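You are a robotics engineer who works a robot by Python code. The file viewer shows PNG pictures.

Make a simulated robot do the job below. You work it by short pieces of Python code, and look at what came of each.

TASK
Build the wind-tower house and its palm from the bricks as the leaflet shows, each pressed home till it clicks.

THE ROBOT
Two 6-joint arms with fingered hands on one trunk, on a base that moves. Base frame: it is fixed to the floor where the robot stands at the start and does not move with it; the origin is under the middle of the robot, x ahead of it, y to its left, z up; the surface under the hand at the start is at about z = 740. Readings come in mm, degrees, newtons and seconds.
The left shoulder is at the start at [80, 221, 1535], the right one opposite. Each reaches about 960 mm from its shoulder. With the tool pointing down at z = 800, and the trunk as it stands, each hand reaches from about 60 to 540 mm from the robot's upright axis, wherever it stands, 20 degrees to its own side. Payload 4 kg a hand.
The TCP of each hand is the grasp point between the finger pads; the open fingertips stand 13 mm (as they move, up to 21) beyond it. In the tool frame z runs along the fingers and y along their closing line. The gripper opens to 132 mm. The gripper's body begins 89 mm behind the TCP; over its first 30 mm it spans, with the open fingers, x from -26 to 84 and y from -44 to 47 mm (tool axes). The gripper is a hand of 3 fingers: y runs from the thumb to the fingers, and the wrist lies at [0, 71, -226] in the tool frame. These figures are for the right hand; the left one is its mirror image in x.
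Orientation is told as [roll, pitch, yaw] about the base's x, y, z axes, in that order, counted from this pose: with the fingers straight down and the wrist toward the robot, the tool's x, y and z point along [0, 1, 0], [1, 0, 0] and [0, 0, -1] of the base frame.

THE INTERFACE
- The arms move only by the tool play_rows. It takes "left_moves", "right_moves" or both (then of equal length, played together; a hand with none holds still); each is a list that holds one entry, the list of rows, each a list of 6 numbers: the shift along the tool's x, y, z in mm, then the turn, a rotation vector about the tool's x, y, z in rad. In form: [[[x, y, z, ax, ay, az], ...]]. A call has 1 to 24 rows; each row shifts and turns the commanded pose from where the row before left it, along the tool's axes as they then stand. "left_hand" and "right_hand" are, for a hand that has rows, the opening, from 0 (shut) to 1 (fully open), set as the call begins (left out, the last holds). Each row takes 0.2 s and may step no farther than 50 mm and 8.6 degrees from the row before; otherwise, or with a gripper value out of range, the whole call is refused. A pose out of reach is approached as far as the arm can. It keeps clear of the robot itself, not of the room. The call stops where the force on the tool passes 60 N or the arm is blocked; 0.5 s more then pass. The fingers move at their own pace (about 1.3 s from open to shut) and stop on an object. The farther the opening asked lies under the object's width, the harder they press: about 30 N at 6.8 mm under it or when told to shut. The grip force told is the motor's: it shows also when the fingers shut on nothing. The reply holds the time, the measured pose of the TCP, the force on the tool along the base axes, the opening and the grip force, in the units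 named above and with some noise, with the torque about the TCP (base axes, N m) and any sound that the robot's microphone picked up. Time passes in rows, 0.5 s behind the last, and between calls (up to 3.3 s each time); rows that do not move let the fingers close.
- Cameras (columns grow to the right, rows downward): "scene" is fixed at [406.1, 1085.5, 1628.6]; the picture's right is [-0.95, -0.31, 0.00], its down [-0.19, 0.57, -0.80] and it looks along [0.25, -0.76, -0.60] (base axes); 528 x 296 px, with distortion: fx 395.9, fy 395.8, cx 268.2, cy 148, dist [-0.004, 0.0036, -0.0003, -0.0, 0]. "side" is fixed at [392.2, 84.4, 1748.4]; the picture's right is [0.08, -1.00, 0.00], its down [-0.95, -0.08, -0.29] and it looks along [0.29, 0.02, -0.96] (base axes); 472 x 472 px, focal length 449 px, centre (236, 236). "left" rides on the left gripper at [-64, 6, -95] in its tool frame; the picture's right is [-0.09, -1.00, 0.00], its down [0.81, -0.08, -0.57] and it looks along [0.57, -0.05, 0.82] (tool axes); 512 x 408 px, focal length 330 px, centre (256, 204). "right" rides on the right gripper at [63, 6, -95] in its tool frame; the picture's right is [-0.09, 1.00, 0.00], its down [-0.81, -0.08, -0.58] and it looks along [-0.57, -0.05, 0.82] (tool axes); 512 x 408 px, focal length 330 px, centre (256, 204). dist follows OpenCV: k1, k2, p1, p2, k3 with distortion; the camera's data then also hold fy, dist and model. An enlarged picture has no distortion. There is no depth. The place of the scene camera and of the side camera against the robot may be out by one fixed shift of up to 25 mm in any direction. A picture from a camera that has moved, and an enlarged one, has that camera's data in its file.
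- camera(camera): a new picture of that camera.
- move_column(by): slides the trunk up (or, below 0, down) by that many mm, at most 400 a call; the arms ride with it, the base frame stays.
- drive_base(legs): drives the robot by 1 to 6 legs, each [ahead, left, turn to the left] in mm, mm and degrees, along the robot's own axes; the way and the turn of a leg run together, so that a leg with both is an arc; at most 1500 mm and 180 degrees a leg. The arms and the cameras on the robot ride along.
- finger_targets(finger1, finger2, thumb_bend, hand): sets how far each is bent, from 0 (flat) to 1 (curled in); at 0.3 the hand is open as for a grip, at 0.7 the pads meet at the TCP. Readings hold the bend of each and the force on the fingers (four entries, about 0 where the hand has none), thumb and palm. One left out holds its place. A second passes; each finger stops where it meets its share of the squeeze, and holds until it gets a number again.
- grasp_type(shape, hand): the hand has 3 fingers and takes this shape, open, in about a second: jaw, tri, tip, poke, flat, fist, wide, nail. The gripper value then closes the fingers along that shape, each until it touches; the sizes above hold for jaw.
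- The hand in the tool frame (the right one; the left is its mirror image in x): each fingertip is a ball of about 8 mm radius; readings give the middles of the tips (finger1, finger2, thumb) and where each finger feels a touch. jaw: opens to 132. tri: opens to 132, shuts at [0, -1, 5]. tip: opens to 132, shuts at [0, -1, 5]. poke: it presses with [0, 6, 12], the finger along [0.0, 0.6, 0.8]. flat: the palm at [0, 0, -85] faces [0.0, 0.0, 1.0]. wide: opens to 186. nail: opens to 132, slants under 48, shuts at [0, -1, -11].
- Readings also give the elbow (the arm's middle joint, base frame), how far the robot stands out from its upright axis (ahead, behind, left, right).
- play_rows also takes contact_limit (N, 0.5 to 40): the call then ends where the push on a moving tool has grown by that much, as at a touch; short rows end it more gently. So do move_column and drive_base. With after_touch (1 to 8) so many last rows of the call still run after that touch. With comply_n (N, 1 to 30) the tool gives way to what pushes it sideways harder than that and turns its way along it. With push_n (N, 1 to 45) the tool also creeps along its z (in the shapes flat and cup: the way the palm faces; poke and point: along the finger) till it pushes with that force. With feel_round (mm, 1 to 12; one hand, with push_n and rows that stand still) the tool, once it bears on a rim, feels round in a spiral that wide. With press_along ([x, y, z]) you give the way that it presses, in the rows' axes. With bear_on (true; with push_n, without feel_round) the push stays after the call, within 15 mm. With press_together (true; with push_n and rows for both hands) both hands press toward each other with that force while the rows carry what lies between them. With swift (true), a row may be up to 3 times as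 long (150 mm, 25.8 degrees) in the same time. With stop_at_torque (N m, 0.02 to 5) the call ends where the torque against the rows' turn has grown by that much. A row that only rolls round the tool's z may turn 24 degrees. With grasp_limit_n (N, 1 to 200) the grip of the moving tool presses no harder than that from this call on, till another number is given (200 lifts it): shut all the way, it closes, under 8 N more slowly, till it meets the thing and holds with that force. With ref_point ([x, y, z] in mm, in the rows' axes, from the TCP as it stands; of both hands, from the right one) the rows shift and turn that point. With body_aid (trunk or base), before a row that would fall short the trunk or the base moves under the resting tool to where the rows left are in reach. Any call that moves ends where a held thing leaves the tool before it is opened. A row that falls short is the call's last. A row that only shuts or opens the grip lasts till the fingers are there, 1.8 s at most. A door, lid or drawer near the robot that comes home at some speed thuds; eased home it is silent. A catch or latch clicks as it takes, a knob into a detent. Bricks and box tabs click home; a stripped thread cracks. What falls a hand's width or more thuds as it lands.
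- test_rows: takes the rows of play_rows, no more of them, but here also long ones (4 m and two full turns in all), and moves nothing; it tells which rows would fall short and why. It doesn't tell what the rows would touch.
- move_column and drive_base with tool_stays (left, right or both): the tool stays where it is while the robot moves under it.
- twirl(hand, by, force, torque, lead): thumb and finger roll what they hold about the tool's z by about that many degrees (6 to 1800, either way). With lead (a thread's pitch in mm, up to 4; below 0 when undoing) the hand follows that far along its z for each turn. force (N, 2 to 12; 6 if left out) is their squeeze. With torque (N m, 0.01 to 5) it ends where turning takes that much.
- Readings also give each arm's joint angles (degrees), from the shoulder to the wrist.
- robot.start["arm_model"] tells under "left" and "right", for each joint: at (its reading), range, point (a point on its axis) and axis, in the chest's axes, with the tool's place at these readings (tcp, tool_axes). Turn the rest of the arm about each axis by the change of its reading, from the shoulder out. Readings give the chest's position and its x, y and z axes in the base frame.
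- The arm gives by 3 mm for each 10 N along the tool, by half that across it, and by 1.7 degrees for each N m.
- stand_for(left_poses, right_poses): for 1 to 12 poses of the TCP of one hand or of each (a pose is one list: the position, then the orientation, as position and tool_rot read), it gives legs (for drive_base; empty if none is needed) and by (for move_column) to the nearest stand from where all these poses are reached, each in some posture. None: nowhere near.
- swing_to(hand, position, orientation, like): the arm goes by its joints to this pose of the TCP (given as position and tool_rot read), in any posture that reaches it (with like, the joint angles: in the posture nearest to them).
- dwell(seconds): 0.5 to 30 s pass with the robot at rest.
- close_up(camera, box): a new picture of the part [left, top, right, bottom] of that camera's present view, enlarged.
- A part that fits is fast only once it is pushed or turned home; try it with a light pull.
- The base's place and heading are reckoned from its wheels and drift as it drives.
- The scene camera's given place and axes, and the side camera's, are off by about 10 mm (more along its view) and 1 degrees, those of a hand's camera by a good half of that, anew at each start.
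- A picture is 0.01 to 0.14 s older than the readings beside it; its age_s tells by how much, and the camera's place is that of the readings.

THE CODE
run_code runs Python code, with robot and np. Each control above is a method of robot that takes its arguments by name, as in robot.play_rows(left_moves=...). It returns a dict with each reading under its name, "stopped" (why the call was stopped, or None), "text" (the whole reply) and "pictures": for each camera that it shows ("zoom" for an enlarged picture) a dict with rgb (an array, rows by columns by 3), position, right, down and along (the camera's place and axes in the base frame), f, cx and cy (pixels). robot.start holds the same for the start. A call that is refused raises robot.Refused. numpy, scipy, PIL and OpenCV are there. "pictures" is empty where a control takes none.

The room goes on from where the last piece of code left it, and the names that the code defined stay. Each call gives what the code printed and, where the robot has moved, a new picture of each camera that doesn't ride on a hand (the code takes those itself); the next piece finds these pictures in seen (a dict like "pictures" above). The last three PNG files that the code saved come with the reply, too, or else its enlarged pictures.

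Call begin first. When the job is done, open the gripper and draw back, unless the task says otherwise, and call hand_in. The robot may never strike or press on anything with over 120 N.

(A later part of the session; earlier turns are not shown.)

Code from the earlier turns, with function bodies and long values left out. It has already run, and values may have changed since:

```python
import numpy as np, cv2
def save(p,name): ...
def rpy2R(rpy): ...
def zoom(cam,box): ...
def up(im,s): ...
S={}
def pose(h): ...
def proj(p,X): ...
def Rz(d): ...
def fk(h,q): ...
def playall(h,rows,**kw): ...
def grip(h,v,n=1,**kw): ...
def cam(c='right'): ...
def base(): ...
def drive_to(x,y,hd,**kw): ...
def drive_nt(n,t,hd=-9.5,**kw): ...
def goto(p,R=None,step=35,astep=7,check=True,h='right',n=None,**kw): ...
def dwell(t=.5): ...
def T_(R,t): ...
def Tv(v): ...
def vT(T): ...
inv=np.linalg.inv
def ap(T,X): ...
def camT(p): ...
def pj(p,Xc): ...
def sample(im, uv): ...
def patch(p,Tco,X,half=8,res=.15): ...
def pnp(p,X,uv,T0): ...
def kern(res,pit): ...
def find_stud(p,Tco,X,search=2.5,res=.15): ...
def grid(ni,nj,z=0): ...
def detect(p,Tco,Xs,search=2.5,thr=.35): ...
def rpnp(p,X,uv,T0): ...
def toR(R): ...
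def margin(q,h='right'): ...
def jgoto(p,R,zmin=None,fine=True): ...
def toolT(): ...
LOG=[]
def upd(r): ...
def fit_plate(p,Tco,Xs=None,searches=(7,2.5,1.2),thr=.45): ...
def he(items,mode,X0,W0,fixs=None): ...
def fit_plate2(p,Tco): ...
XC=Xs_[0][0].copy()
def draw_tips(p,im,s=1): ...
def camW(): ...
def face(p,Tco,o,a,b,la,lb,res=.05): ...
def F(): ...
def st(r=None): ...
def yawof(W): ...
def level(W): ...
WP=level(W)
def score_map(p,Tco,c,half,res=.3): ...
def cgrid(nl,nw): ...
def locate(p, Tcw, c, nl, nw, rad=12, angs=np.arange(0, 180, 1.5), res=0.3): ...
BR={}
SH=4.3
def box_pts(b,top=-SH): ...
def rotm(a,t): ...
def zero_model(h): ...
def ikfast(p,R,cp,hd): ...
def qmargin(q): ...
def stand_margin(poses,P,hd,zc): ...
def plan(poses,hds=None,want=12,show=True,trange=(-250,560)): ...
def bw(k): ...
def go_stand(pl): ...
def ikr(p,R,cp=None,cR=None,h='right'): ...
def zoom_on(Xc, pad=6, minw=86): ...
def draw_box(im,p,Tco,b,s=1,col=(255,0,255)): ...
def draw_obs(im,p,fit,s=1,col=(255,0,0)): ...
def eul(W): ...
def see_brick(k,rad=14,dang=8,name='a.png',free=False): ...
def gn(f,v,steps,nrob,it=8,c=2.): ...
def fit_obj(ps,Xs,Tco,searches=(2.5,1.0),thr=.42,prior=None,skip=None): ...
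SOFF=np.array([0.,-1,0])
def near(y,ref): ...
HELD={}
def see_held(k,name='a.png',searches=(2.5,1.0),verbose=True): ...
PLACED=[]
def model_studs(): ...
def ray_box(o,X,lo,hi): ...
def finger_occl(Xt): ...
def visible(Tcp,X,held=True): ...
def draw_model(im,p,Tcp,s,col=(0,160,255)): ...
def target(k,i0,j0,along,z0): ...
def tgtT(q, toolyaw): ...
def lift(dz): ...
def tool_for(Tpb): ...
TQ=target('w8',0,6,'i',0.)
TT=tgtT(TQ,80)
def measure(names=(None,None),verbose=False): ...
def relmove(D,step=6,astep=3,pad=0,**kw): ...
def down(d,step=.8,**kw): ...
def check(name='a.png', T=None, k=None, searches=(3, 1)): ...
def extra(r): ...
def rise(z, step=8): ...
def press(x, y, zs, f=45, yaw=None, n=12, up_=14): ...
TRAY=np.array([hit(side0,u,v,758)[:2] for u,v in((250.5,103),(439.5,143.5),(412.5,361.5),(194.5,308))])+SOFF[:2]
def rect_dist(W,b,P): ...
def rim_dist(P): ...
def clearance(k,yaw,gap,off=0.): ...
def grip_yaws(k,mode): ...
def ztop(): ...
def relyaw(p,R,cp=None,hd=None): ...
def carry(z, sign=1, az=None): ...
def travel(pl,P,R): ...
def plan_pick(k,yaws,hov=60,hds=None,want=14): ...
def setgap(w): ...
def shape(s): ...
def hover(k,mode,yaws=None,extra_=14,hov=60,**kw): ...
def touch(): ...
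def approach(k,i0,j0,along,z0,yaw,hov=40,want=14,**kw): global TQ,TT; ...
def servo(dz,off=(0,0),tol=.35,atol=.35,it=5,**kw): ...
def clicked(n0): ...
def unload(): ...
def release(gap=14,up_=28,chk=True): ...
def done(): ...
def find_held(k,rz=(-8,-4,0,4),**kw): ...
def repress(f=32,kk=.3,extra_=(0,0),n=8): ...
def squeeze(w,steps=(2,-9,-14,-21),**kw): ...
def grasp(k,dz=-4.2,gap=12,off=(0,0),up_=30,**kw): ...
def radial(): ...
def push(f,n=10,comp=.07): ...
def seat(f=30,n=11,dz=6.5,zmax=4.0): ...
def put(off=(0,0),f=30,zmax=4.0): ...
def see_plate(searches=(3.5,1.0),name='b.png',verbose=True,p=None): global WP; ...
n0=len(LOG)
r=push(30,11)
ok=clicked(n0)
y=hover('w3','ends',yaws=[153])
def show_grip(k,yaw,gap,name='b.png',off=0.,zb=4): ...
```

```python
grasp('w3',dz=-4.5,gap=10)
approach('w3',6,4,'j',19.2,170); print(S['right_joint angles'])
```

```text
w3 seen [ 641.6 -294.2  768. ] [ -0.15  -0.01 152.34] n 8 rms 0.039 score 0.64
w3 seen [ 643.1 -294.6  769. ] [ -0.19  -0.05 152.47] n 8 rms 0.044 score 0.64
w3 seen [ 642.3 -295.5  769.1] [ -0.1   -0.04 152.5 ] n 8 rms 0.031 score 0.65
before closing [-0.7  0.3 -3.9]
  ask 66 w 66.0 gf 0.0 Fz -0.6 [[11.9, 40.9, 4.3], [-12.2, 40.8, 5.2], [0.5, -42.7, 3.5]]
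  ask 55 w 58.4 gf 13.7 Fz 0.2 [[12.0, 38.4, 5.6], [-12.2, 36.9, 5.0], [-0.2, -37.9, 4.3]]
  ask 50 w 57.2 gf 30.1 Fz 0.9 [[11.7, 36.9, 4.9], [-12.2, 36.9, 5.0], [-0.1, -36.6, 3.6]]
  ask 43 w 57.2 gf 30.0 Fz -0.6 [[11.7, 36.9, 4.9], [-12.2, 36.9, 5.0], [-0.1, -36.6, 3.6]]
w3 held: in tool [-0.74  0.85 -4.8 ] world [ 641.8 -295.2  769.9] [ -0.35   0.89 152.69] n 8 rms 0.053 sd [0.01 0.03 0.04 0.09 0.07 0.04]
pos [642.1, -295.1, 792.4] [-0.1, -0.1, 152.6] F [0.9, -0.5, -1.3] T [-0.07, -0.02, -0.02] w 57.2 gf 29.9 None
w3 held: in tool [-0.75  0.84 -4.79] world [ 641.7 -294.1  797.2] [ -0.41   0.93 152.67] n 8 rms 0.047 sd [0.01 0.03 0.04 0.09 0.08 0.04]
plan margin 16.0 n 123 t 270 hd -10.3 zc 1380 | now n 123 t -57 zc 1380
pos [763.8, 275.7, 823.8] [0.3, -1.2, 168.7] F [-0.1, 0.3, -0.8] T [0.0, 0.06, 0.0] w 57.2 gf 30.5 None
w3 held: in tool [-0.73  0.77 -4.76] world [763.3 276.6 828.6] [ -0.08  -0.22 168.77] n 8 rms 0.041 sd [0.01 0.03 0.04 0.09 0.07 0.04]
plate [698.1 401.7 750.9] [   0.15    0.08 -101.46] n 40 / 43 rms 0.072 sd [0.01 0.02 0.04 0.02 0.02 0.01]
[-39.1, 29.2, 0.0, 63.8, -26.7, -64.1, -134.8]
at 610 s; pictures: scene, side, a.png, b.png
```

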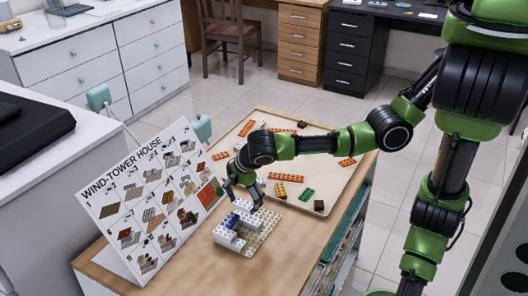

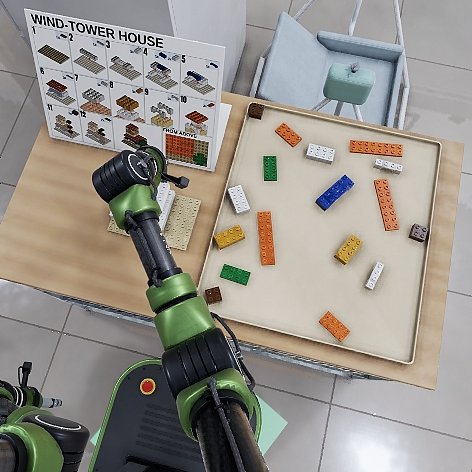

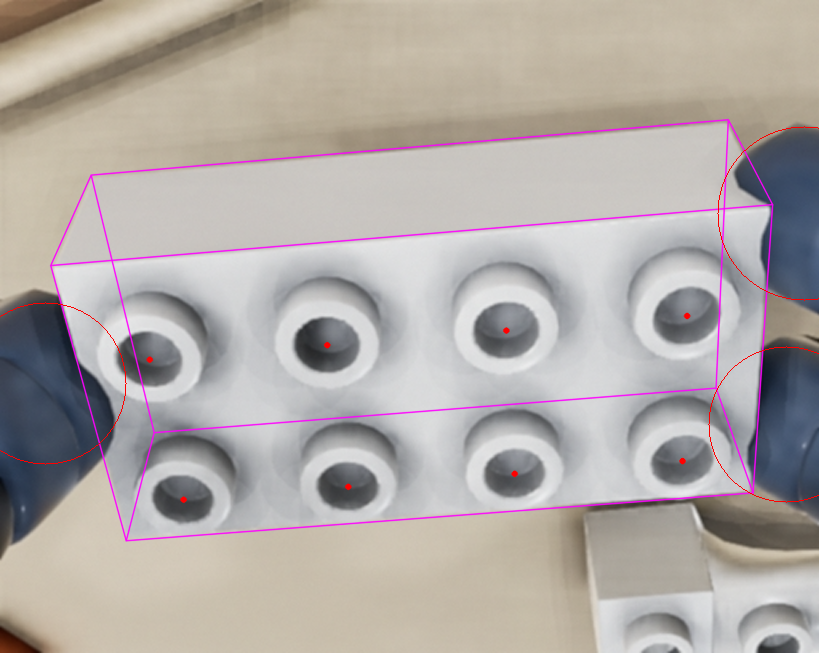

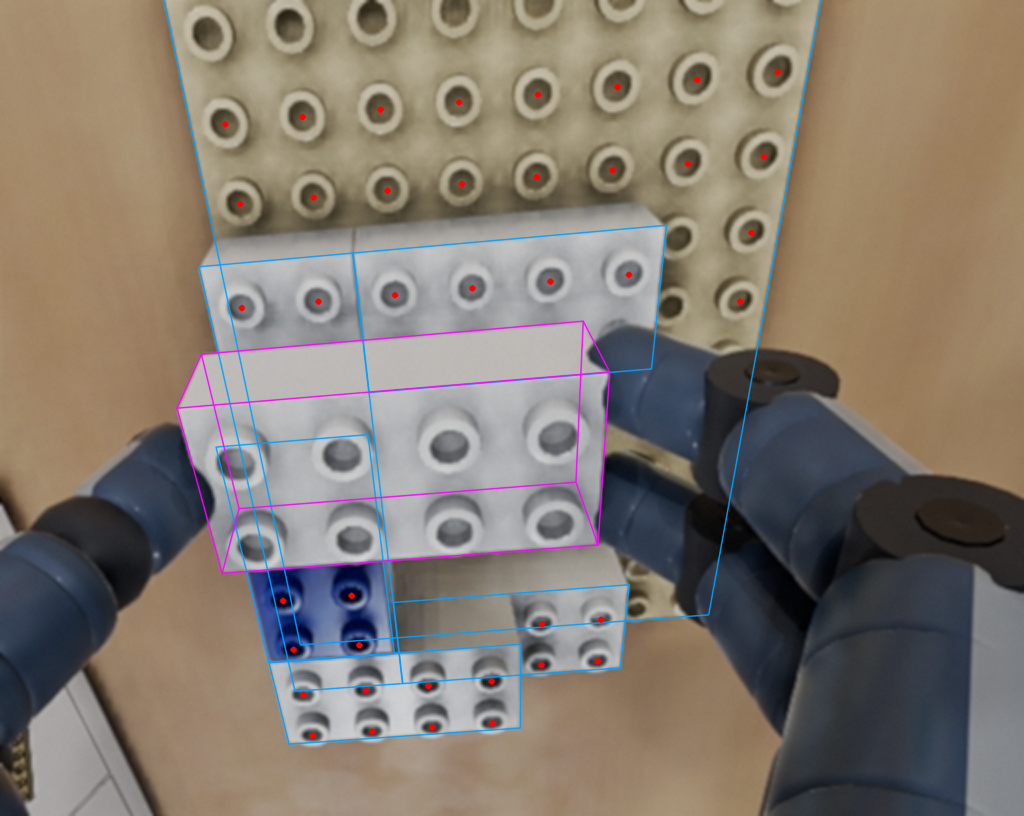

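```python
ok=put((2,0))
if ok: release(); done()
```

```text
err ijz [-2.42 -7.05 39.19] rot [-0.37  0.01  0.23] | n 8 40 rms 0.04 0.09 inhand [-0.7  0.8 -4.8]
err ijz [ 2.34 -0.12 27.42] rot [ 0.12 -0.28  0.27] | n 8 40 rms 0.04 0.07 inhand [-0.7  0.8 -4.8]
err ijz [ 2.31 -0.16 27.41] rot [ 0.13 -0.27  0.27] | n 8 41 rms 0.04 0.07 inhand [-0.7  0.8 -4.8]
err ijz [1.92 1.54 6.8 ] rot [-1.02  0.14 -0.27] | n 8 40 rms 0.04 0.10 inhand [-0.7 -0.3 -4.8]
err ijz [1.92 1.54 6.79] rot [-1.04  0.14 -0.27] | n 8 42 rms 0.04 0.10 inhand [-0.7 -0.3 -4.8]
err ijz [0.2  0.23 5.94] rot [0.08 0.14 0.23] | n 8 37 rms 0.04 0.10 inhand [-0.7 -0.3 -4.8]
err ijz [-0.37  0.07  3.14] rot [-0.02  0.04  0.03] | n 8 43 rms 0.04 0.10 inhand [-0.7 -0.4 -4.9]
pos [771.1, 271.8, 782.2] [0.0, -0.3, 168.9] F [-2.9, -4.7, 30.8] T [0.06, 0.55, -0.01] w 57.2 gf 29.6 None
err ijz [-0.51  0.13  0.62] rot [-0.15 -0.43 -0.  ] | n 8 44 rms 0.04 0.10 inhand [-0.7  0.6 -6.3]
NO CLICK
at 618 s; pictures: scene, side, b.png
```

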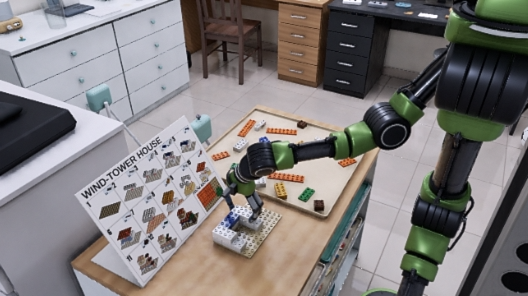

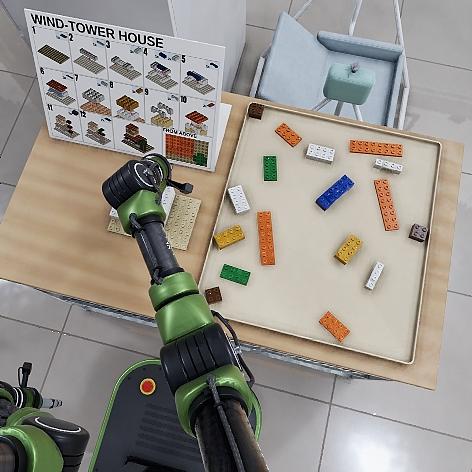

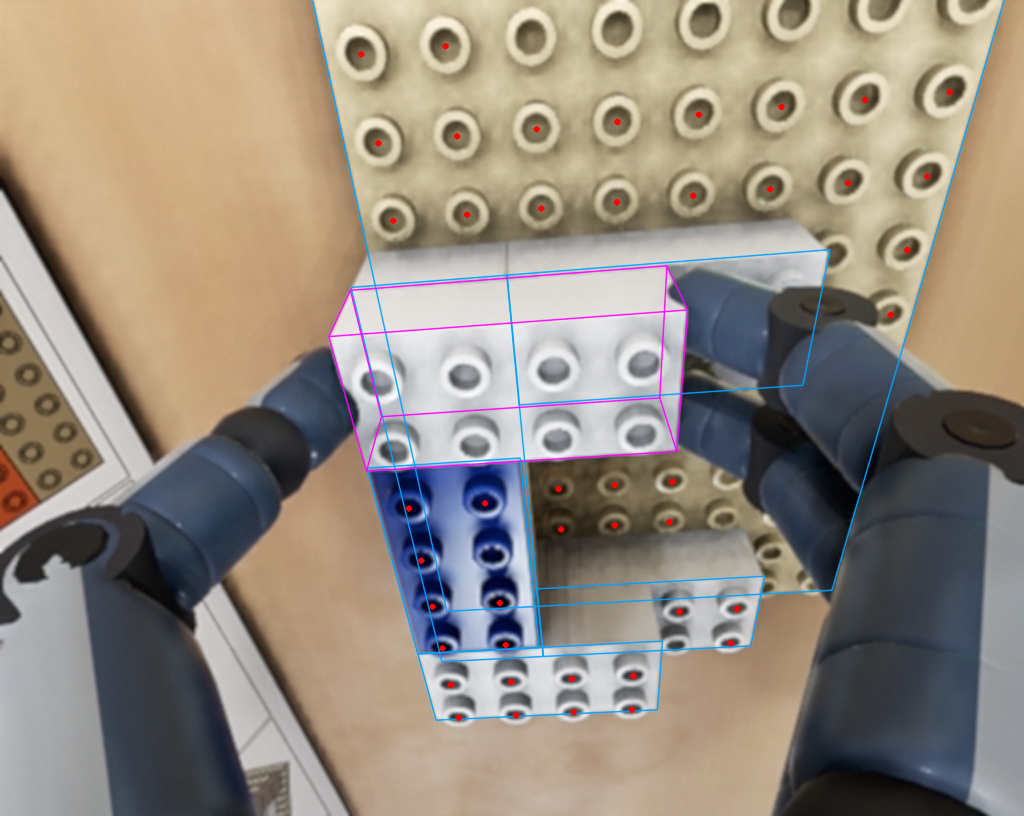

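```python
def press(x,y,zs,f=40,yaw=None,n=11,up_=20):
    yaw=S['right_tool_rot'][2] if yaw is None else yaw
    P=ap(WP,[x,y,zs+11])
    r=goto(P+[0,0,8],yaw,step=12,check=False)
    see_plate(name=None,verbose=False); P=ap(WP,[x,y,zs+11])
    if np.linalg.norm((pose('right')[0]-P)[:2])>1: r=goto(P+[0,0,7],yaw,check=False)
    n0=len(LOG); r=down(14,step=1.2,contact_limit=4); z0=pose('right')[0][2]
    r=push(f,n); print('press',round(x,1),round(y,1),'z %.1f -> %.1f'%(z0,pose('right')[0][2]),'F',S['right_wrist_force'],'T',S['right_ft_torque'],r['stopped'])
    if up_: rise(P[2]+up_)
    return clicked(n0)
def closed(): shape('jaw'); grip('right',0.,1)
def tq_centre(): return 16*TQ['i0']+8*TQ['ni'],16*TQ['j0']+8*TQ['nj'],TQ['z0']+TQ['h']
release(); x,y,z=tq_centre(); closed(); ok=press(x+2,y,z+.5,38); setgap(85); check(); print(ok)
if ok: done()
```

```text
CHECK w3 ijz [-0.4   0.08  0.65] rot [-0.12 -0.35  0.02] | n 8 51 rms 0.03 0.10 plate [695.6 401.4 750.6] -101.47
  >> heard: click
press 114 96 z 799.8 -> 796.0 F [-7.1, -4.3, 37.3] T [0.18, 0.03, 0.14] None
CHECK w3 ijz [-0.26  0.06 -0.15] rot [-0.15  0.03 -0.09] | n 8 51 rms 0.02 0.06 plate [698.  400.8 750.7] -101.65
True
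placed ['w8', 'w4', 'w6', 'w5', 'blue', 'w3']
at 636 s; pictures: scene, side, a.png
```

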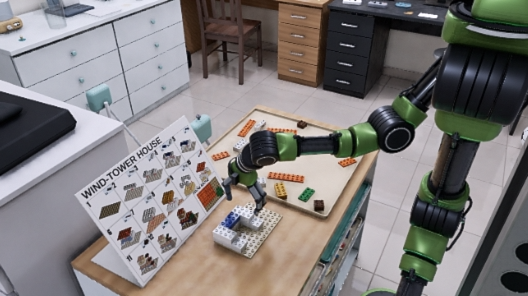

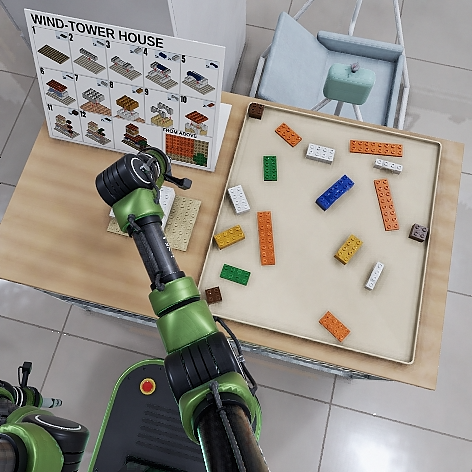

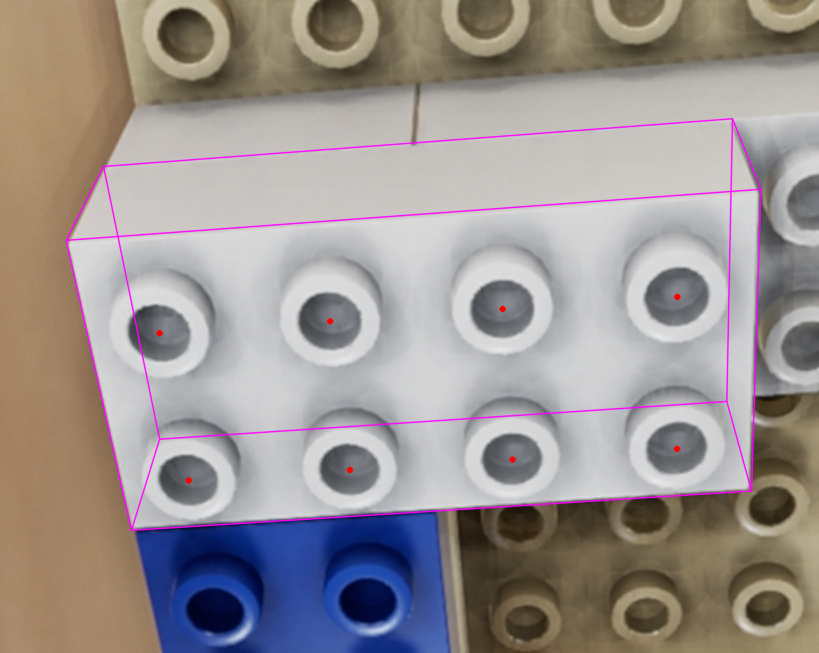

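```python
y=hover('barch','across',yaws=[46.5,226.5])
sc=seen['scene']; W=bw('barch'); u=proj(sc,W[:3,3]); z=zoom('scene',[u[0]-40,u[1]-22,u[0]+48,u[1]+28]); save(up(z['rgb'],2),'b.png')
```

```text
yaw 46 margin 0.9 n 120 t 430 hd -10.6 zc 1180
 yaw 226 margin 14.9 n 120 t 230 hd -10.6 zc 1330
pos [821.3, -116.6, 827.6] [0.1, 0.1, -133.6] F [0.3, 0.6, 0.6] T [0.0, 0.01, 0.01] w 85.2 gf 0.0 
barch seen [ 818.9 -127.7  768.5] [  0.     0.03 135.33] n 12 rms 0.057 score 0.64
at 667 s; pictures: scene, side, a.png, b.png
```

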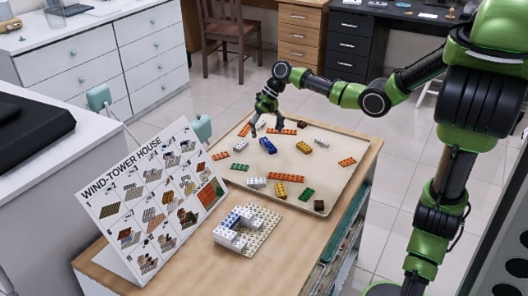

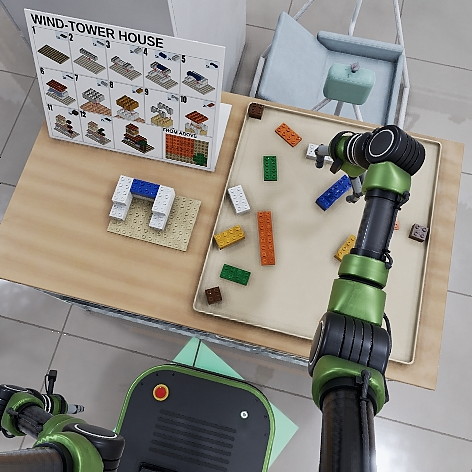

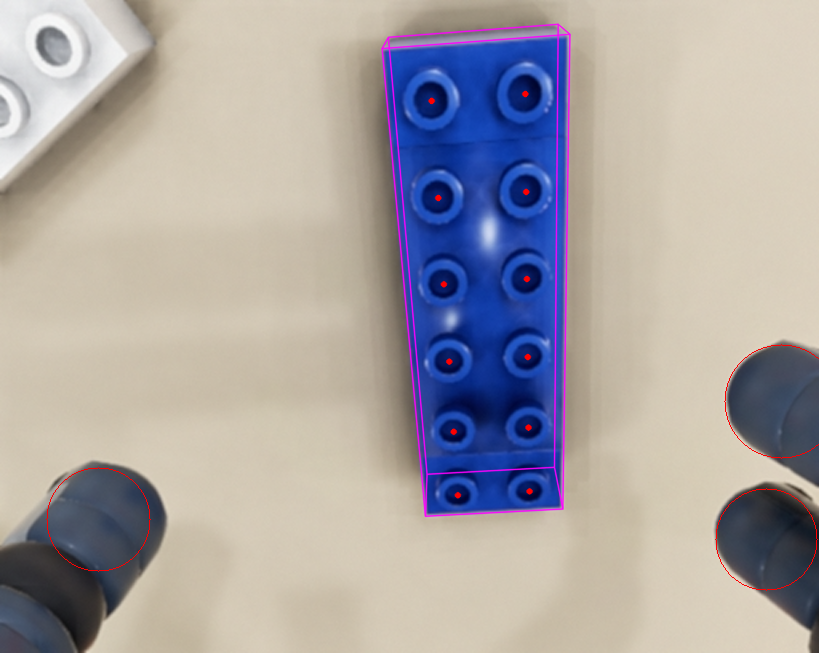

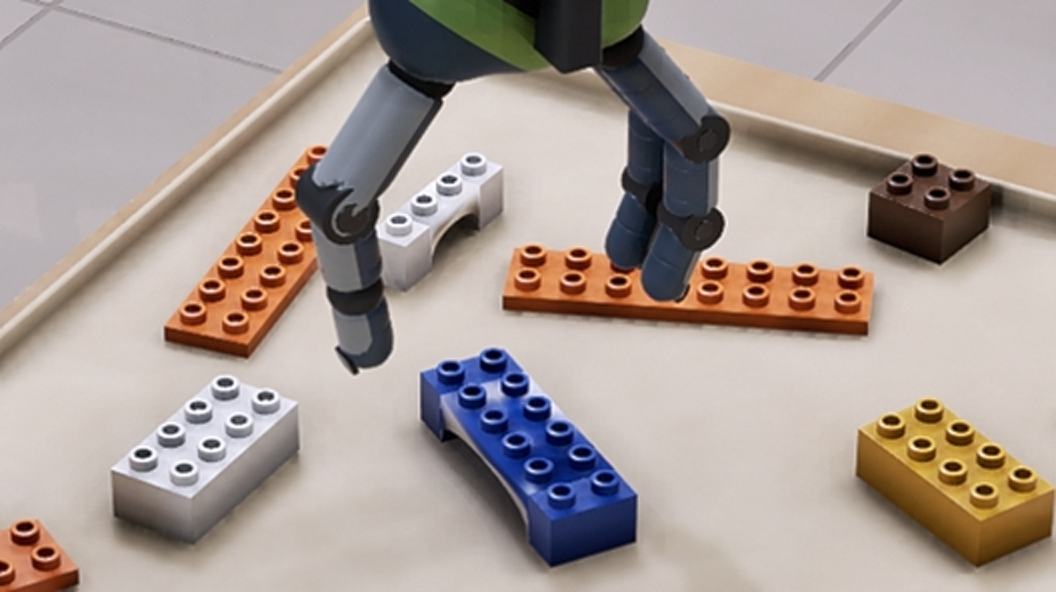

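```python
def shift_world(d,but=None):
    global SOFF,WP,TRAY
    d=np.r_[d[:2],0]; SOFF=SOFF+d; TRAY=TRAY+d[:2]
    for k,b in BR.items():
        if 'W' in b and k!=but: b['W']=T_(np.eye(3),d)@b['W']
    if but!='plate': WP=T_(np.eye(3),d)@WP
def acquire_plate(name='b.png'):
    global WP
    W0=WP.copy(); p=cam(); best=None; X0=model_studs()
    Tcp=inv(camW())@WP; X=X0[visible(Tcp,X0)]
    ft=fit_obj([p],X,Tcp,searches=(8,3,1),prior=[20,20,3,.004,.004,.1]); Tb=Tcp if ft is None else ft['T']
    sc=[]
    for a in(0,-1,1):
        for b_ in(0,-1,1):
            T=Tb@T_(np.eye(3),[16*a,16*b_,0]); X=X0[visible(T,X0)]
            k,uv,s=detect(p,T,X,1.2,.42); sc.append((len(k)-2*(len(X)-len(k))-.5*(abs(a)+abs(b_)),a,b_,len(k),len(X)))
    sc.sort(reverse=True); print('plate index',sc[:3])
    WP=level(camW()@Tb@T_(np.eye(3),[16*sc[0][1],16*sc[0][2],0]))
    ft=see_plate(name=name); d=ap(WP,[96,64,0])-ap(W0,[96,64,0]); print('plate shift',d.round(1)); shift_world(d,'plate'); return ft
def approach(k,i0,j0,along,z0,yaw,hov=40,want=14,**kw):
    global TQ,TT
    TQ=target(k,i0,j0,along,z0); TT=tgtT(TQ,yaw)
    pl=plan([tool_for(TT),tool_for(lift(hov)@TT)],trange=(-250,700),want=want,**kw)
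    if pl[0]<3: raise Exception('no stand')
    r=travel(pl,*tool_for(lift(hov)@TT)); st(r)
    see_held(k,name=None); acquire_plate()
def hover(k,mode,yaws=None,extra_=14,hov=60,**kw):
    b=BR[k]; w=16*(b['nw'] if mode=='across' else b['nl'])
    y,pl=plan_pick(k,yaws or grip_yaws(k,mode),hov,**kw)
    if pl[0]<3: raise Exception('no stand')
    HELD['k']=None
    travel(pl,bw(k)[:3,3]+[0,0,hov],y)
    shape('wide' if w>110 else 'jaw'); setgap(max(w+extra_,85)); st()
    p0=bw(k)[:3,3].copy(); see_brick(k,rad=15); shift_world(bw(k)[:3,3]-p0,k); print('drift',(bw(k)[:3,3]-p0).round(1),'SOFF',SOFF.round(1))
    HELD.update(mode=mode,w=w,yaw=y); return y
d=bw('barch')[:3,3]-BR['barch']['Ws'][:3,3]-SOFF; print(d); Wk=WP.copy(); shift_world(d,'barch'); WP=Wk
grasp('barch',dz=-3.8,steps=(2,-7,-12,-16))
```

```text
[-3.25581612 -9.96276879  0.77606849]
barch seen [ 819.2 -127.4  768.1] [ -0.05   0.04 135.49] n 12 rms 0.111 score 0.62
barch seen [ 819.9 -128.5  767.8] [ -0.06  -0.02 135.47] n 12 rms 0.100 score 0.63
barch seen [ 818.8 -127.5  768.3] [ -0.07   0.08 135.31] n 12 rms 0.118 score 0.63
before closing [-0.3 -0.3 -4. ]
  ask 34 w 32.7 gf 0.1 Fz 0.6 [[12.0, 24.3, 5.3], [-11.7, 25.3, 5.7], [0.1, -25.7, 3.7]]
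  ask 25 w 28.9 gf 18.4 Fz 0.8 [[12.1, 20.7, 5.1], [-10.7, 21.0, 5.3], [0.2, -19.3, 2.8]]
  ask 20 w 29.0 gf 30.1 Fz -0.3 [[12.0, 20.8, 3.5], [-12.1, 21.7, 3.8], [0.0, -19.2, 2.1]]
  ask 16 w 29.0 gf 29.8 Fz -0.3 [[12.0, 20.8, 3.5], [-12.1, 21.7, 3.8], [0.0, -19.2, 2.1]]
barch held: in tool [-0.15  1.32 -4.81] world [ 817.9 -128.3  769.2] [ -2.48   0.06 134.87] n 12 rms 0.064 sd [0.03 0.01 0.05 0.09 0.05 0.01]
pos [818.7, -127.6, 792.6] [-0.1, -0.1, -135.1] F [-1.0, 1.0, 0.7] T [0.0, 0.03, -0.01] w 29.0 gf 29.7 None
barch held: in tool [-0.16  1.33 -4.8 ] world [ 817.7 -128.4  797.4] [ -2.33   0.16 134.88] n 12 rms 0.075 sd [0.03 0.01 0.05 0.09 0.05 0.01]
at 678 s; pictures: scene, side, a.png
```

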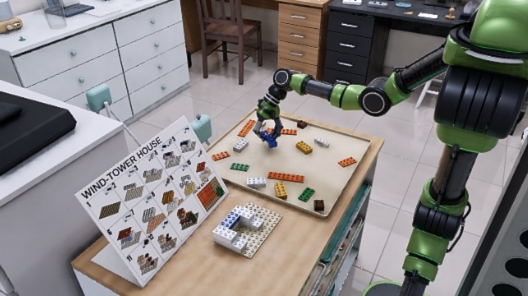

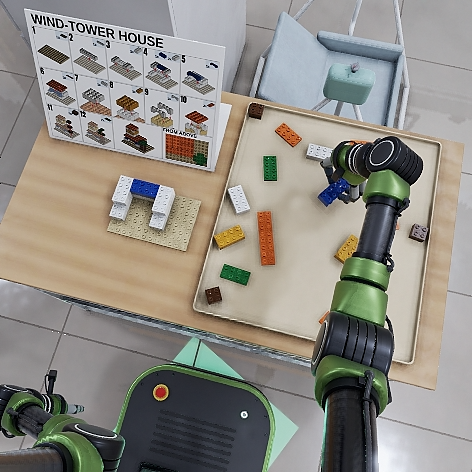

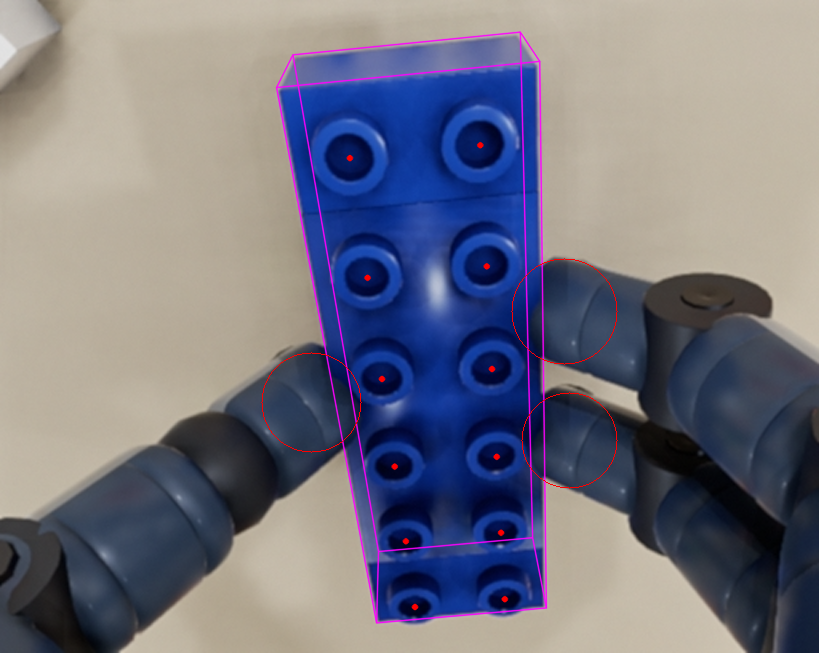

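```python
approach('barch',1,2,'i',19.2,170); print(S['right_joint angles'])
```

```text
plan margin 17.1 n 60 t 310 hd -10.5 zc 1330 | now n 118 t 233 zc 1330
pos [734.8, 326.1, 825.6] [-0.3, -2.4, 168.4] F [0.2, -0.4, 0.5] T [-0.01, 0.03, 0.0] w 27.3 gf 29.8 None
barch held: in tool [-0.22 -0.04 -4.44] world [735.1 326.2 830. ] [ 1.25  0.25 78.18] n 12 rms 0.054 sd [0.03 0.01 0.05 0.08 0.05 0.01]
plate index [(22.0, 0, 0, 24, 25), (16.5, 1, 0, 21, 23), (-0.5, -1, 0, 18, 27)]
plate [698.4 400.5 749.5] [  -0.06   -0.22 -101.67] n 24 / 25 rms 0.102 sd [0.01 0.02 0.04 0.02 0.02 0.01]
plate shift [ 0.4 -0.3 -1.2]
[-37.9, 34.9, 0.0, 63.3, -24.1, -68.8, -138.1]
at 709 s; pictures: scene, side, b.png
```

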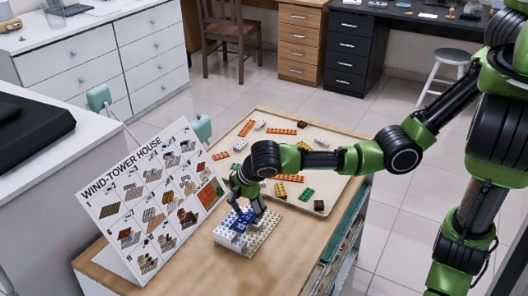

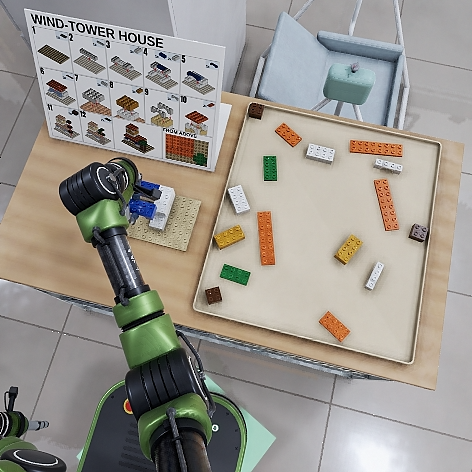

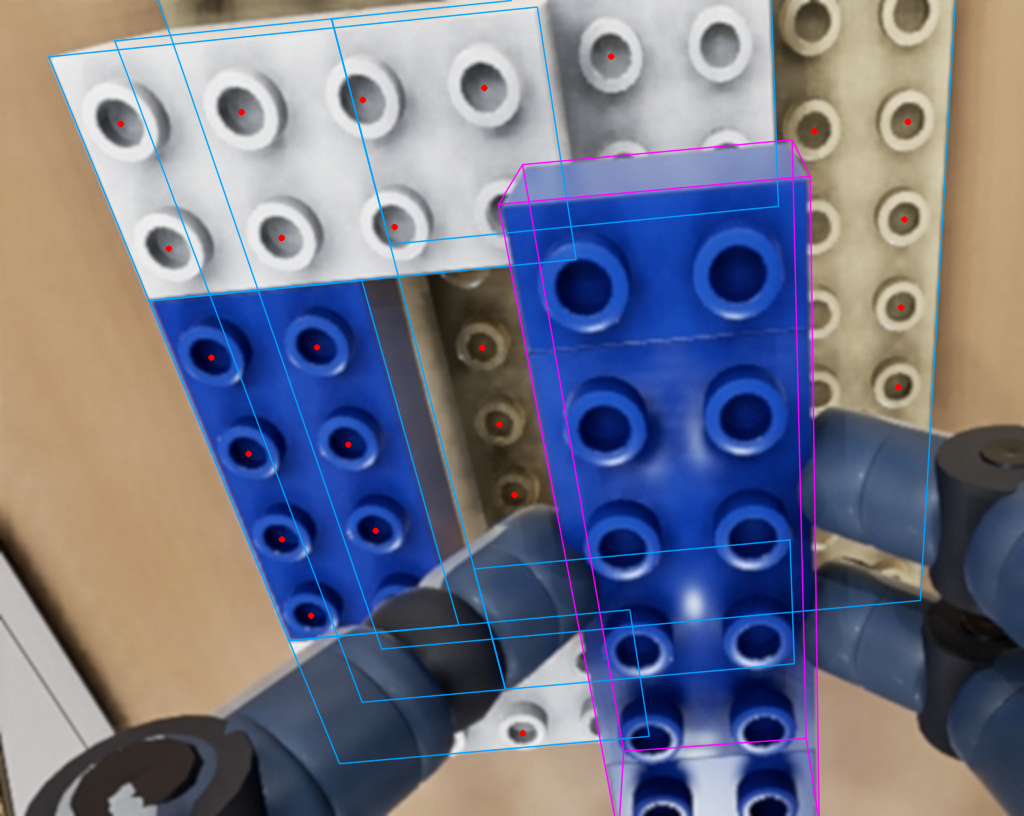

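```python
ok=put((0,-2),f=22)
if ok: release(gap=8); done()
```

```text
err ijz [ 1.61  2.81 42.  ] rot [-1.12 -0.08 -0.17] | n 12 24 rms 0.05 0.09 inhand [-0.2 -0.  -4.5]
err ijz [ 0.1  -1.8  26.46] rot [ 0.03  0.07 -0.09] | n 12 24 rms 0.05 0.13 inhand [-0.2 -0.1 -4.5]
err ijz [ 0.06 -1.79 26.44] rot [ 0.07  0.01 -0.11] | n 12 23 rms 0.05 0.15 inhand [-0.2 -0.1 -4.5]
err ijz [ 0.49 -1.22  8.45] rot [ 0.06 -0.05 -0.15] | n 12 23 rms 0.05 0.26 inhand [-0.2 -0.1 -4.5]
err ijz [ 0.49 -1.24  8.46] rot [ 0.04 -0.01 -0.13] | n 12 23 rms 0.05 0.21 inhand [-0.2 -0.1 -4.5]
err ijz [-0.18 -0.3   6.7 ] rot [ 0.08  0.01 -0.13] | n 12 22 rms 0.05 0.22 inhand [-0.2 -0.1 -4.5]
err ijz [ 0.04 -0.12  3.33] rot [0.46 0.11 0.01] | n 12 23 rms 0.05 0.25 inhand [-0.2  0.1 -4.6]
  >> heard: click, pop, pop, pop, pop, click, click, click
pos [729.9, 328.3, 760.8] [-0.6, -0.8, 168.4] F [-0.1, -0.3, 6.3] T [-0.01, -0.03, 0.04] w 12.6 gf 2.4 None
no measure 'NoneType' object is not subscriptable
click
Traceback (most recent call last):
  File "code85", line 2, in <module>
    if ok: release(gap=8); done()
           ~~~~~~~^^^^^^^
  File "code63", line 9, in release
    setgap(max(HELD['w']+gap,85)); return check()
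                                          ~~~~~^^
  File "code52", line 9, in check
    fp=see_plate(name=None,verbose=False,searches=(4,1))
  File "code76", line 9, in see_plate
    save(p['rgb'],'fail.png'); raise Exception('plate not found '+str(None if ft is None else (ft['n'],len(X),ft['rms'])))
                               ^^^^^^^^^^^^^^^^^^^^^^^^^^^^^^^^^^^^^^^^^^^^^^^^^^^^^^^^^^^^^^^^^^^^^^^^^^^^^^^^^^^^^^^^^^^
Exception: plate not found (3, 39, 0.06928767766072084)
at 724 s; pictures: scene, side, fail.png
```

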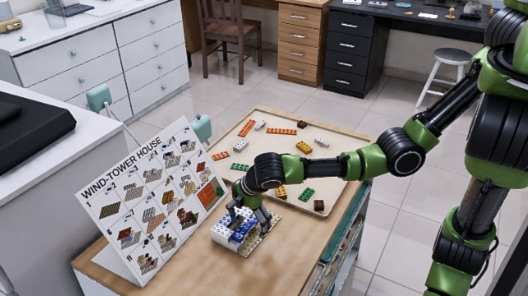

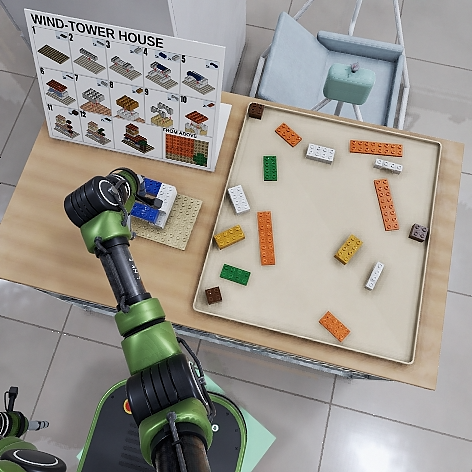

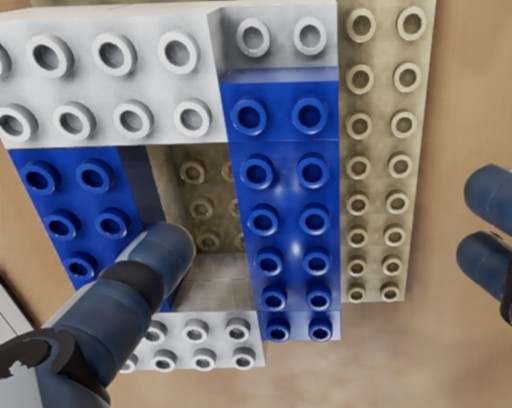

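```python
for t in LOG[-6:]: print([l for l in t.split('\n') if l.startswith(('time','right_pos','right_wrist','right_grip_w','right_mean','heard','stopped','right_finger f'))])
st(); r=down(-45,step=4,contact_limit=4); st(r)
save(up(cam()['rgb'],2),'a.png')
save(up(zoom('scene',[200,190,300,262])['rgb'],2),'b.png')
```

```text
['time_s: 717.5', 'right_position: [729.9, 328.3, 760.8]', 'right_wrist_force: [-0.1, -0.3, 6.3]', 'right_mean force: [-0.43, -0.62, 8.3]', 'right_grip_width: 12.6', 'right_finger forces: [1.9, 2.2, 0.1, 0.0, 4.9, 0.1]', 'heard: click, pop, pop, pop, pop, click, click, click']
['time_s: 718.5', 'right_position: [729.3, 329.3, 764.6]', 'right_wrist_force: [-4.1, 0.8, 9.7]', 'right_mean force: [-1.07, 0.1, 7.42]', 'right_grip_width: 17.2', 'right_finger forces: [3.0, 2.6, 0.0, 0.0, 7.3, 0.0]', 'stopped in row 3 (right hand): the held thing left the tool; the commanded pose is now the measured one']
['time_s: 720.3', 'right_position: [730.1, 328.8, 766.6]', 'right_wrist_force: [-0.5, -0.6, -0.3]', 'right_mean force: [-1.1, 0.27, 3.32]', 'right_grip_width: 16.4', 'right_finger forces: [0.0, 0.0, 0.0, 0.1, 0.0, 0.1]']
['time_s: 721.2', 'right_position: [730.1, 329.0, 766.9]', 'right_wrist_force: [-0.5, -0.4, 0.1]', 'right_mean force: [-0.27, 0.11, 0.05]', 'right_grip_width: 40.7', 'right_finger forces: [0.0, 0.0, 0.0, 0.0, 0.5, 0.0]']
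['time_s: 722.6', 'right_position: [729.9, 329.0, 794.3]', 'right_wrist_force: [0.1, 0.1, -0.1]', 'right_grip_width: 39.7', 'right_finger forces: [0.0, 0.1, 0.0, 0.1, 0.0, 0.0]']
['time_s: 723.5', 'right_position: [730.0, 328.5, 794.7]', 'right_wrist_force: [-1.0, 0.1, 0.7]', 'right_mean force: [-0.07, 0.16, -0.2]', 'right_grip_width: 85.5', 'right_finger forces: [0.1, 0.0, 0.0, 0.0, 0.7, 0.0]']
pos [730.0, 328.5, 794.7] [-0.5, -0.9, 168.5] F [-1.0, 0.1, 0.7] T [-0.01, -0.03, -0.01] w 85.5 gf 0.2 
pos [728.7, 328.9, 838.5] [-0.5, -0.9, 168.5] F [-0.5, 0.4, -0.9] T [-0.01, 0.03, -0.02] w 85.5 gf 0.2 None
at 726 s; pictures: scene, side, a.png, b.png
```

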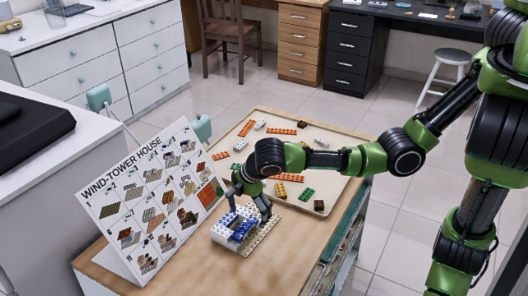

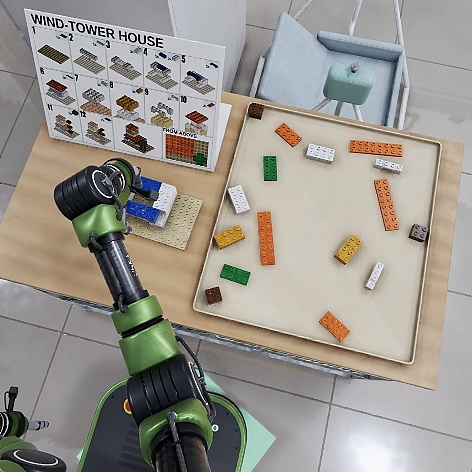

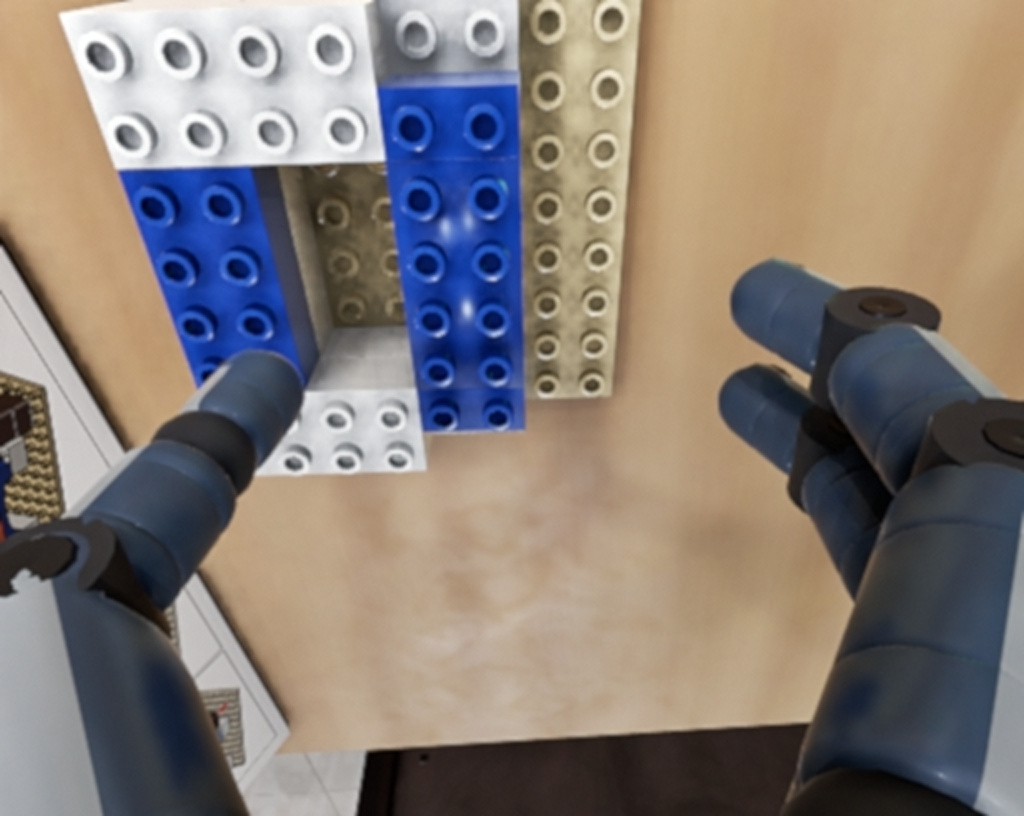

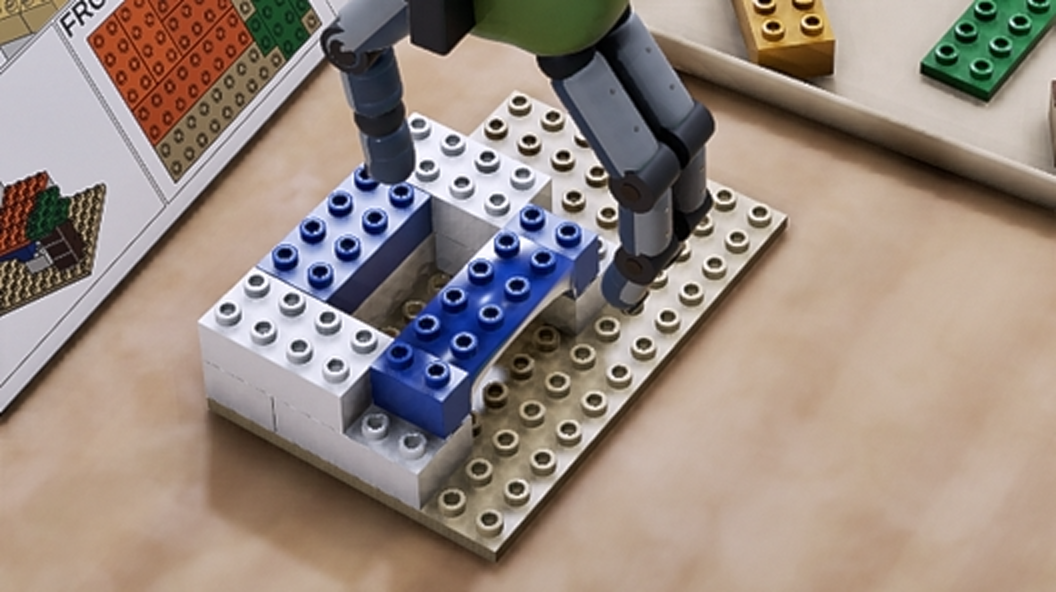

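```python
done(); HELD['k']=None
def find_plate(rad=24,angs=np.arange(-8,8.1,1),p=None,res=.4):
    global WP
    p=p or cam(); Tcp=inv(camW())@WP; X=model_studs(); X=X[visible(Tcp,X)]; c=X.mean(0)
    maps={z:score_map(p,Tcp,[c[0],c[1],z],125+rad,res) for z in set(X[:,2])}
    maps={z:(cv2.GaussianBlur(cv2.dilate(m[0],np.ones((3,3))),(0,0),1.5),m[1]) for z,m in maps.items()}
    k=int(rad/res); best=(-1,)
    for a in angs:
        P=np.round(((X-c)@Rz(a).T)/res).astype(int); acc=0
        for (x,y,_),z in zip(P,X[:,2]):
            sc,m=maps[z]
            if max(abs(x),abs(y))+k<m: acc=acc+sc[m+y-k:m+y+k+1,m+x-k:m+x+k+1]
        iy,ix=np.unravel_index(acc.argmax(),acc.shape)
        if acc[iy,ix]>best[0]: best=(acc[iy,ix],a,(ix-k)*res,(iy-k)*res)
    c[2]=0; print('find_plate',best[0]/len(X),best[1:])
    WP=WP@T_(np.eye(3),c+[best[2],best[3],0])@T_(Rz(best[1]),[0,0,0])@T_(np.eye(3),-c)
def survey(name='a.png'):
    Tcp=inv(camW())@WP; X=model_studs(); X=X[visible(Tcp,X)]
    uv=pj(dict(f=330.1,cx=256,cy=204),ap(Tcp,X)); lo=np.maximum(uv.min(0)-16,0); hi=np.minimum(uv.max(0)+16,[512,408]); w=(hi-lo)*.58
    ww=max(w[0],w[1]*512/408); w=np.array([ww,ww*408/512])
    ps=[zoom('right',[x,y,x+w[0],y+w[1]]) for x in(lo[0],max(0,hi[0]-w[0])) for y in(lo[1],max(0,hi[1]-w[1]))]
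    fb=fit_obj(ps,X[X[:,2]==0],Tcp,searches=(3.5,1),prior=[20,20,20,.02,.02,.2]); fa=fit_obj(ps,X,fb['T'],searches=(2,1),prior=[20,20,20,.02,.02,.2])
    print('base n',fb['n'],'rms %.3f'%fb['rms'],fb['sd'].round(2),'| all n',fa['n'],'rms %.3f'%fa['rms'])
    for q in PLACED:
        m=(np.abs(X[:,2]-q['z0']-q['h'])<.1)&(X[:,0]>16*q['i0'])&(X[:,0]<16*(q['i0']+q['ni']))&(X[:,1]>16*q['j0'])&(X[:,1]<16*(q['j0']+q['nj']))
        if m.sum()<2: continue
        c=X[m].mean(0); T0=fb['T']@T_(np.eye(3),c)
        f=fit_obj(ps,X[m]-c,T0,searches=(2,1),prior=[5,5,5,.05,.05,.05] if m.sum()>4 else [.3,.3,5,.005,.005,.005])
        if f is None: continue
        v=vT(inv(T0)@f['T']); print(' ',q['k'].ljust(7),'ijz',v[:3].round(2),'rot',np.degrees(v[3:]).round(2),'n',f['n'],'sd z %.2f'%f['sd'][2])
    p=cam(); im=up(p['rgb'],2); draw_model(im,p,fa['T'],2); draw_obs(im,p,fa,2)
    if name: save(im,name)
find_plate(); see_plate(name=None)
r=goto(ap(WP,[84,64,38.4+55]),yawof(WP)+270,step=20); setgap(131); see_plate(name=None); survey()
```

```text
placed ['w8', 'w4', 'w6', 'w5', 'blue', 'w3', 'barch']
find_plate 0.55435055 (np.float64(-3.0), np.float64(-1.6), np.float64(9.200000000000001))
plate [710.5 402.9 750. ] [  -0.1    -0.18 -104.86] n 49 / 52 rms 0.159 sd [0.01 0.01 0.02 0.02 0.02 0.01]
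plate [710.4 401.8 750.7] [   0.05   -0.17 -104.76] n 55 / 60 rms 0.140 sd [0.01 0.01 0.02 0.01 0.01 0.01]
base n 19 rms 0.085 [0.01 0.01 0.04 0.03 0.03 0.01] | all n 56 rms 0.190
  w6      ijz [-0.02  0.01 -0.16] rot [-0.   -0.   -0.02] n 2 sd z 0.31
  w5      ijz [-0.09 -0.01  0.18] rot [ 0.07 -0.06 -0.02] n 8 sd z 0.08
  blue    ijz [-0.05 -0.08  0.12] rot [ 0.18 -0.01 -0.  ] n 8 sd z 0.11
  w3      ijz [-0.18 -0.01  0.03] rot [ 0.15 -0.08 -0.07] n 8 sd z 0.08
  barch   ijz [0.01 0.55 1.1 ] rot [-1.58  0.34  0.01] n 12 sd z 0.09
at 728 s; pictures: scene, side, a.png
```

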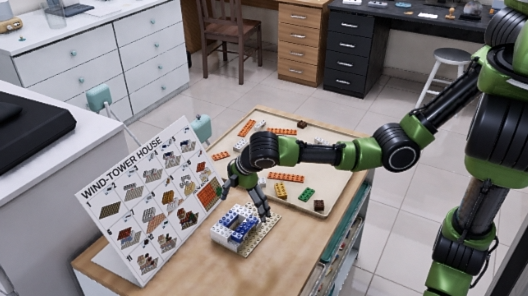

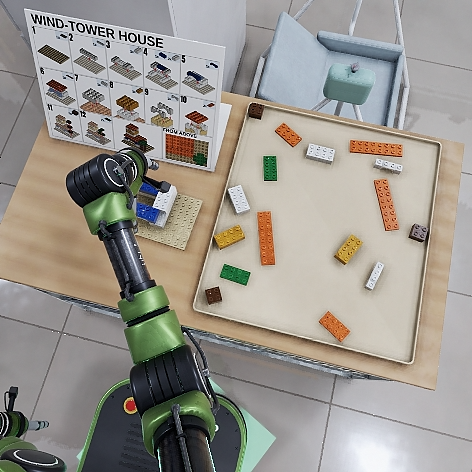

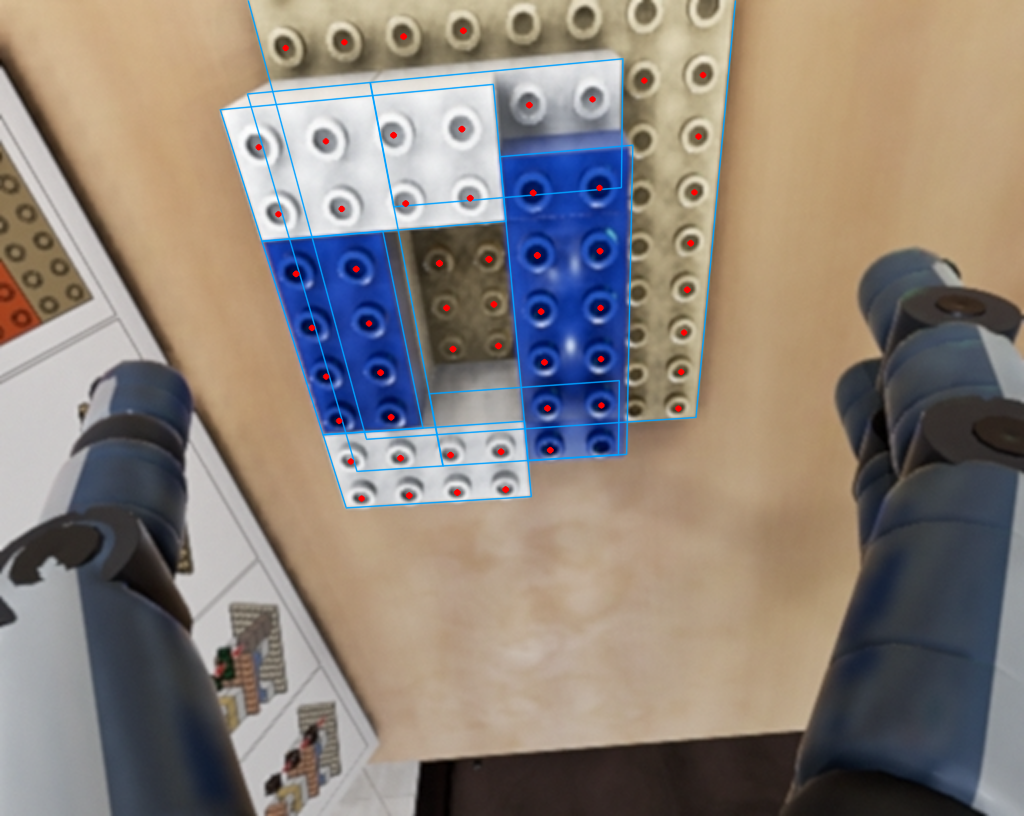

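```python
PLACED.pop(); closed()
print(press(40,46,38.4+1.3,28)); print(press(88,46,38.4+.8,28))
setgap(100); goto(ap(WP,[74,56,38.4+40]),step=15); check();
```

```text
press 40 46 z 801.4 -> 797.3 F [0.1, -1.2, 28.5] T [-0.07, 0.05, 0.01] None
  >> heard: click
True
press 88 46 z 798.2 -> 797.5 F [-0.4, -3.6, 27.4] T [0.0, 0.09, 0.02] None
False
CHECK barch ijz [ 0.03  0.06 -0.01] rot [-0.04  0.29  0.01] | n 12 37 rms 0.03 0.13 plate [703.4 402.6 750.3] -105.11
at 757 s; pictures: scene, side, a.png
```

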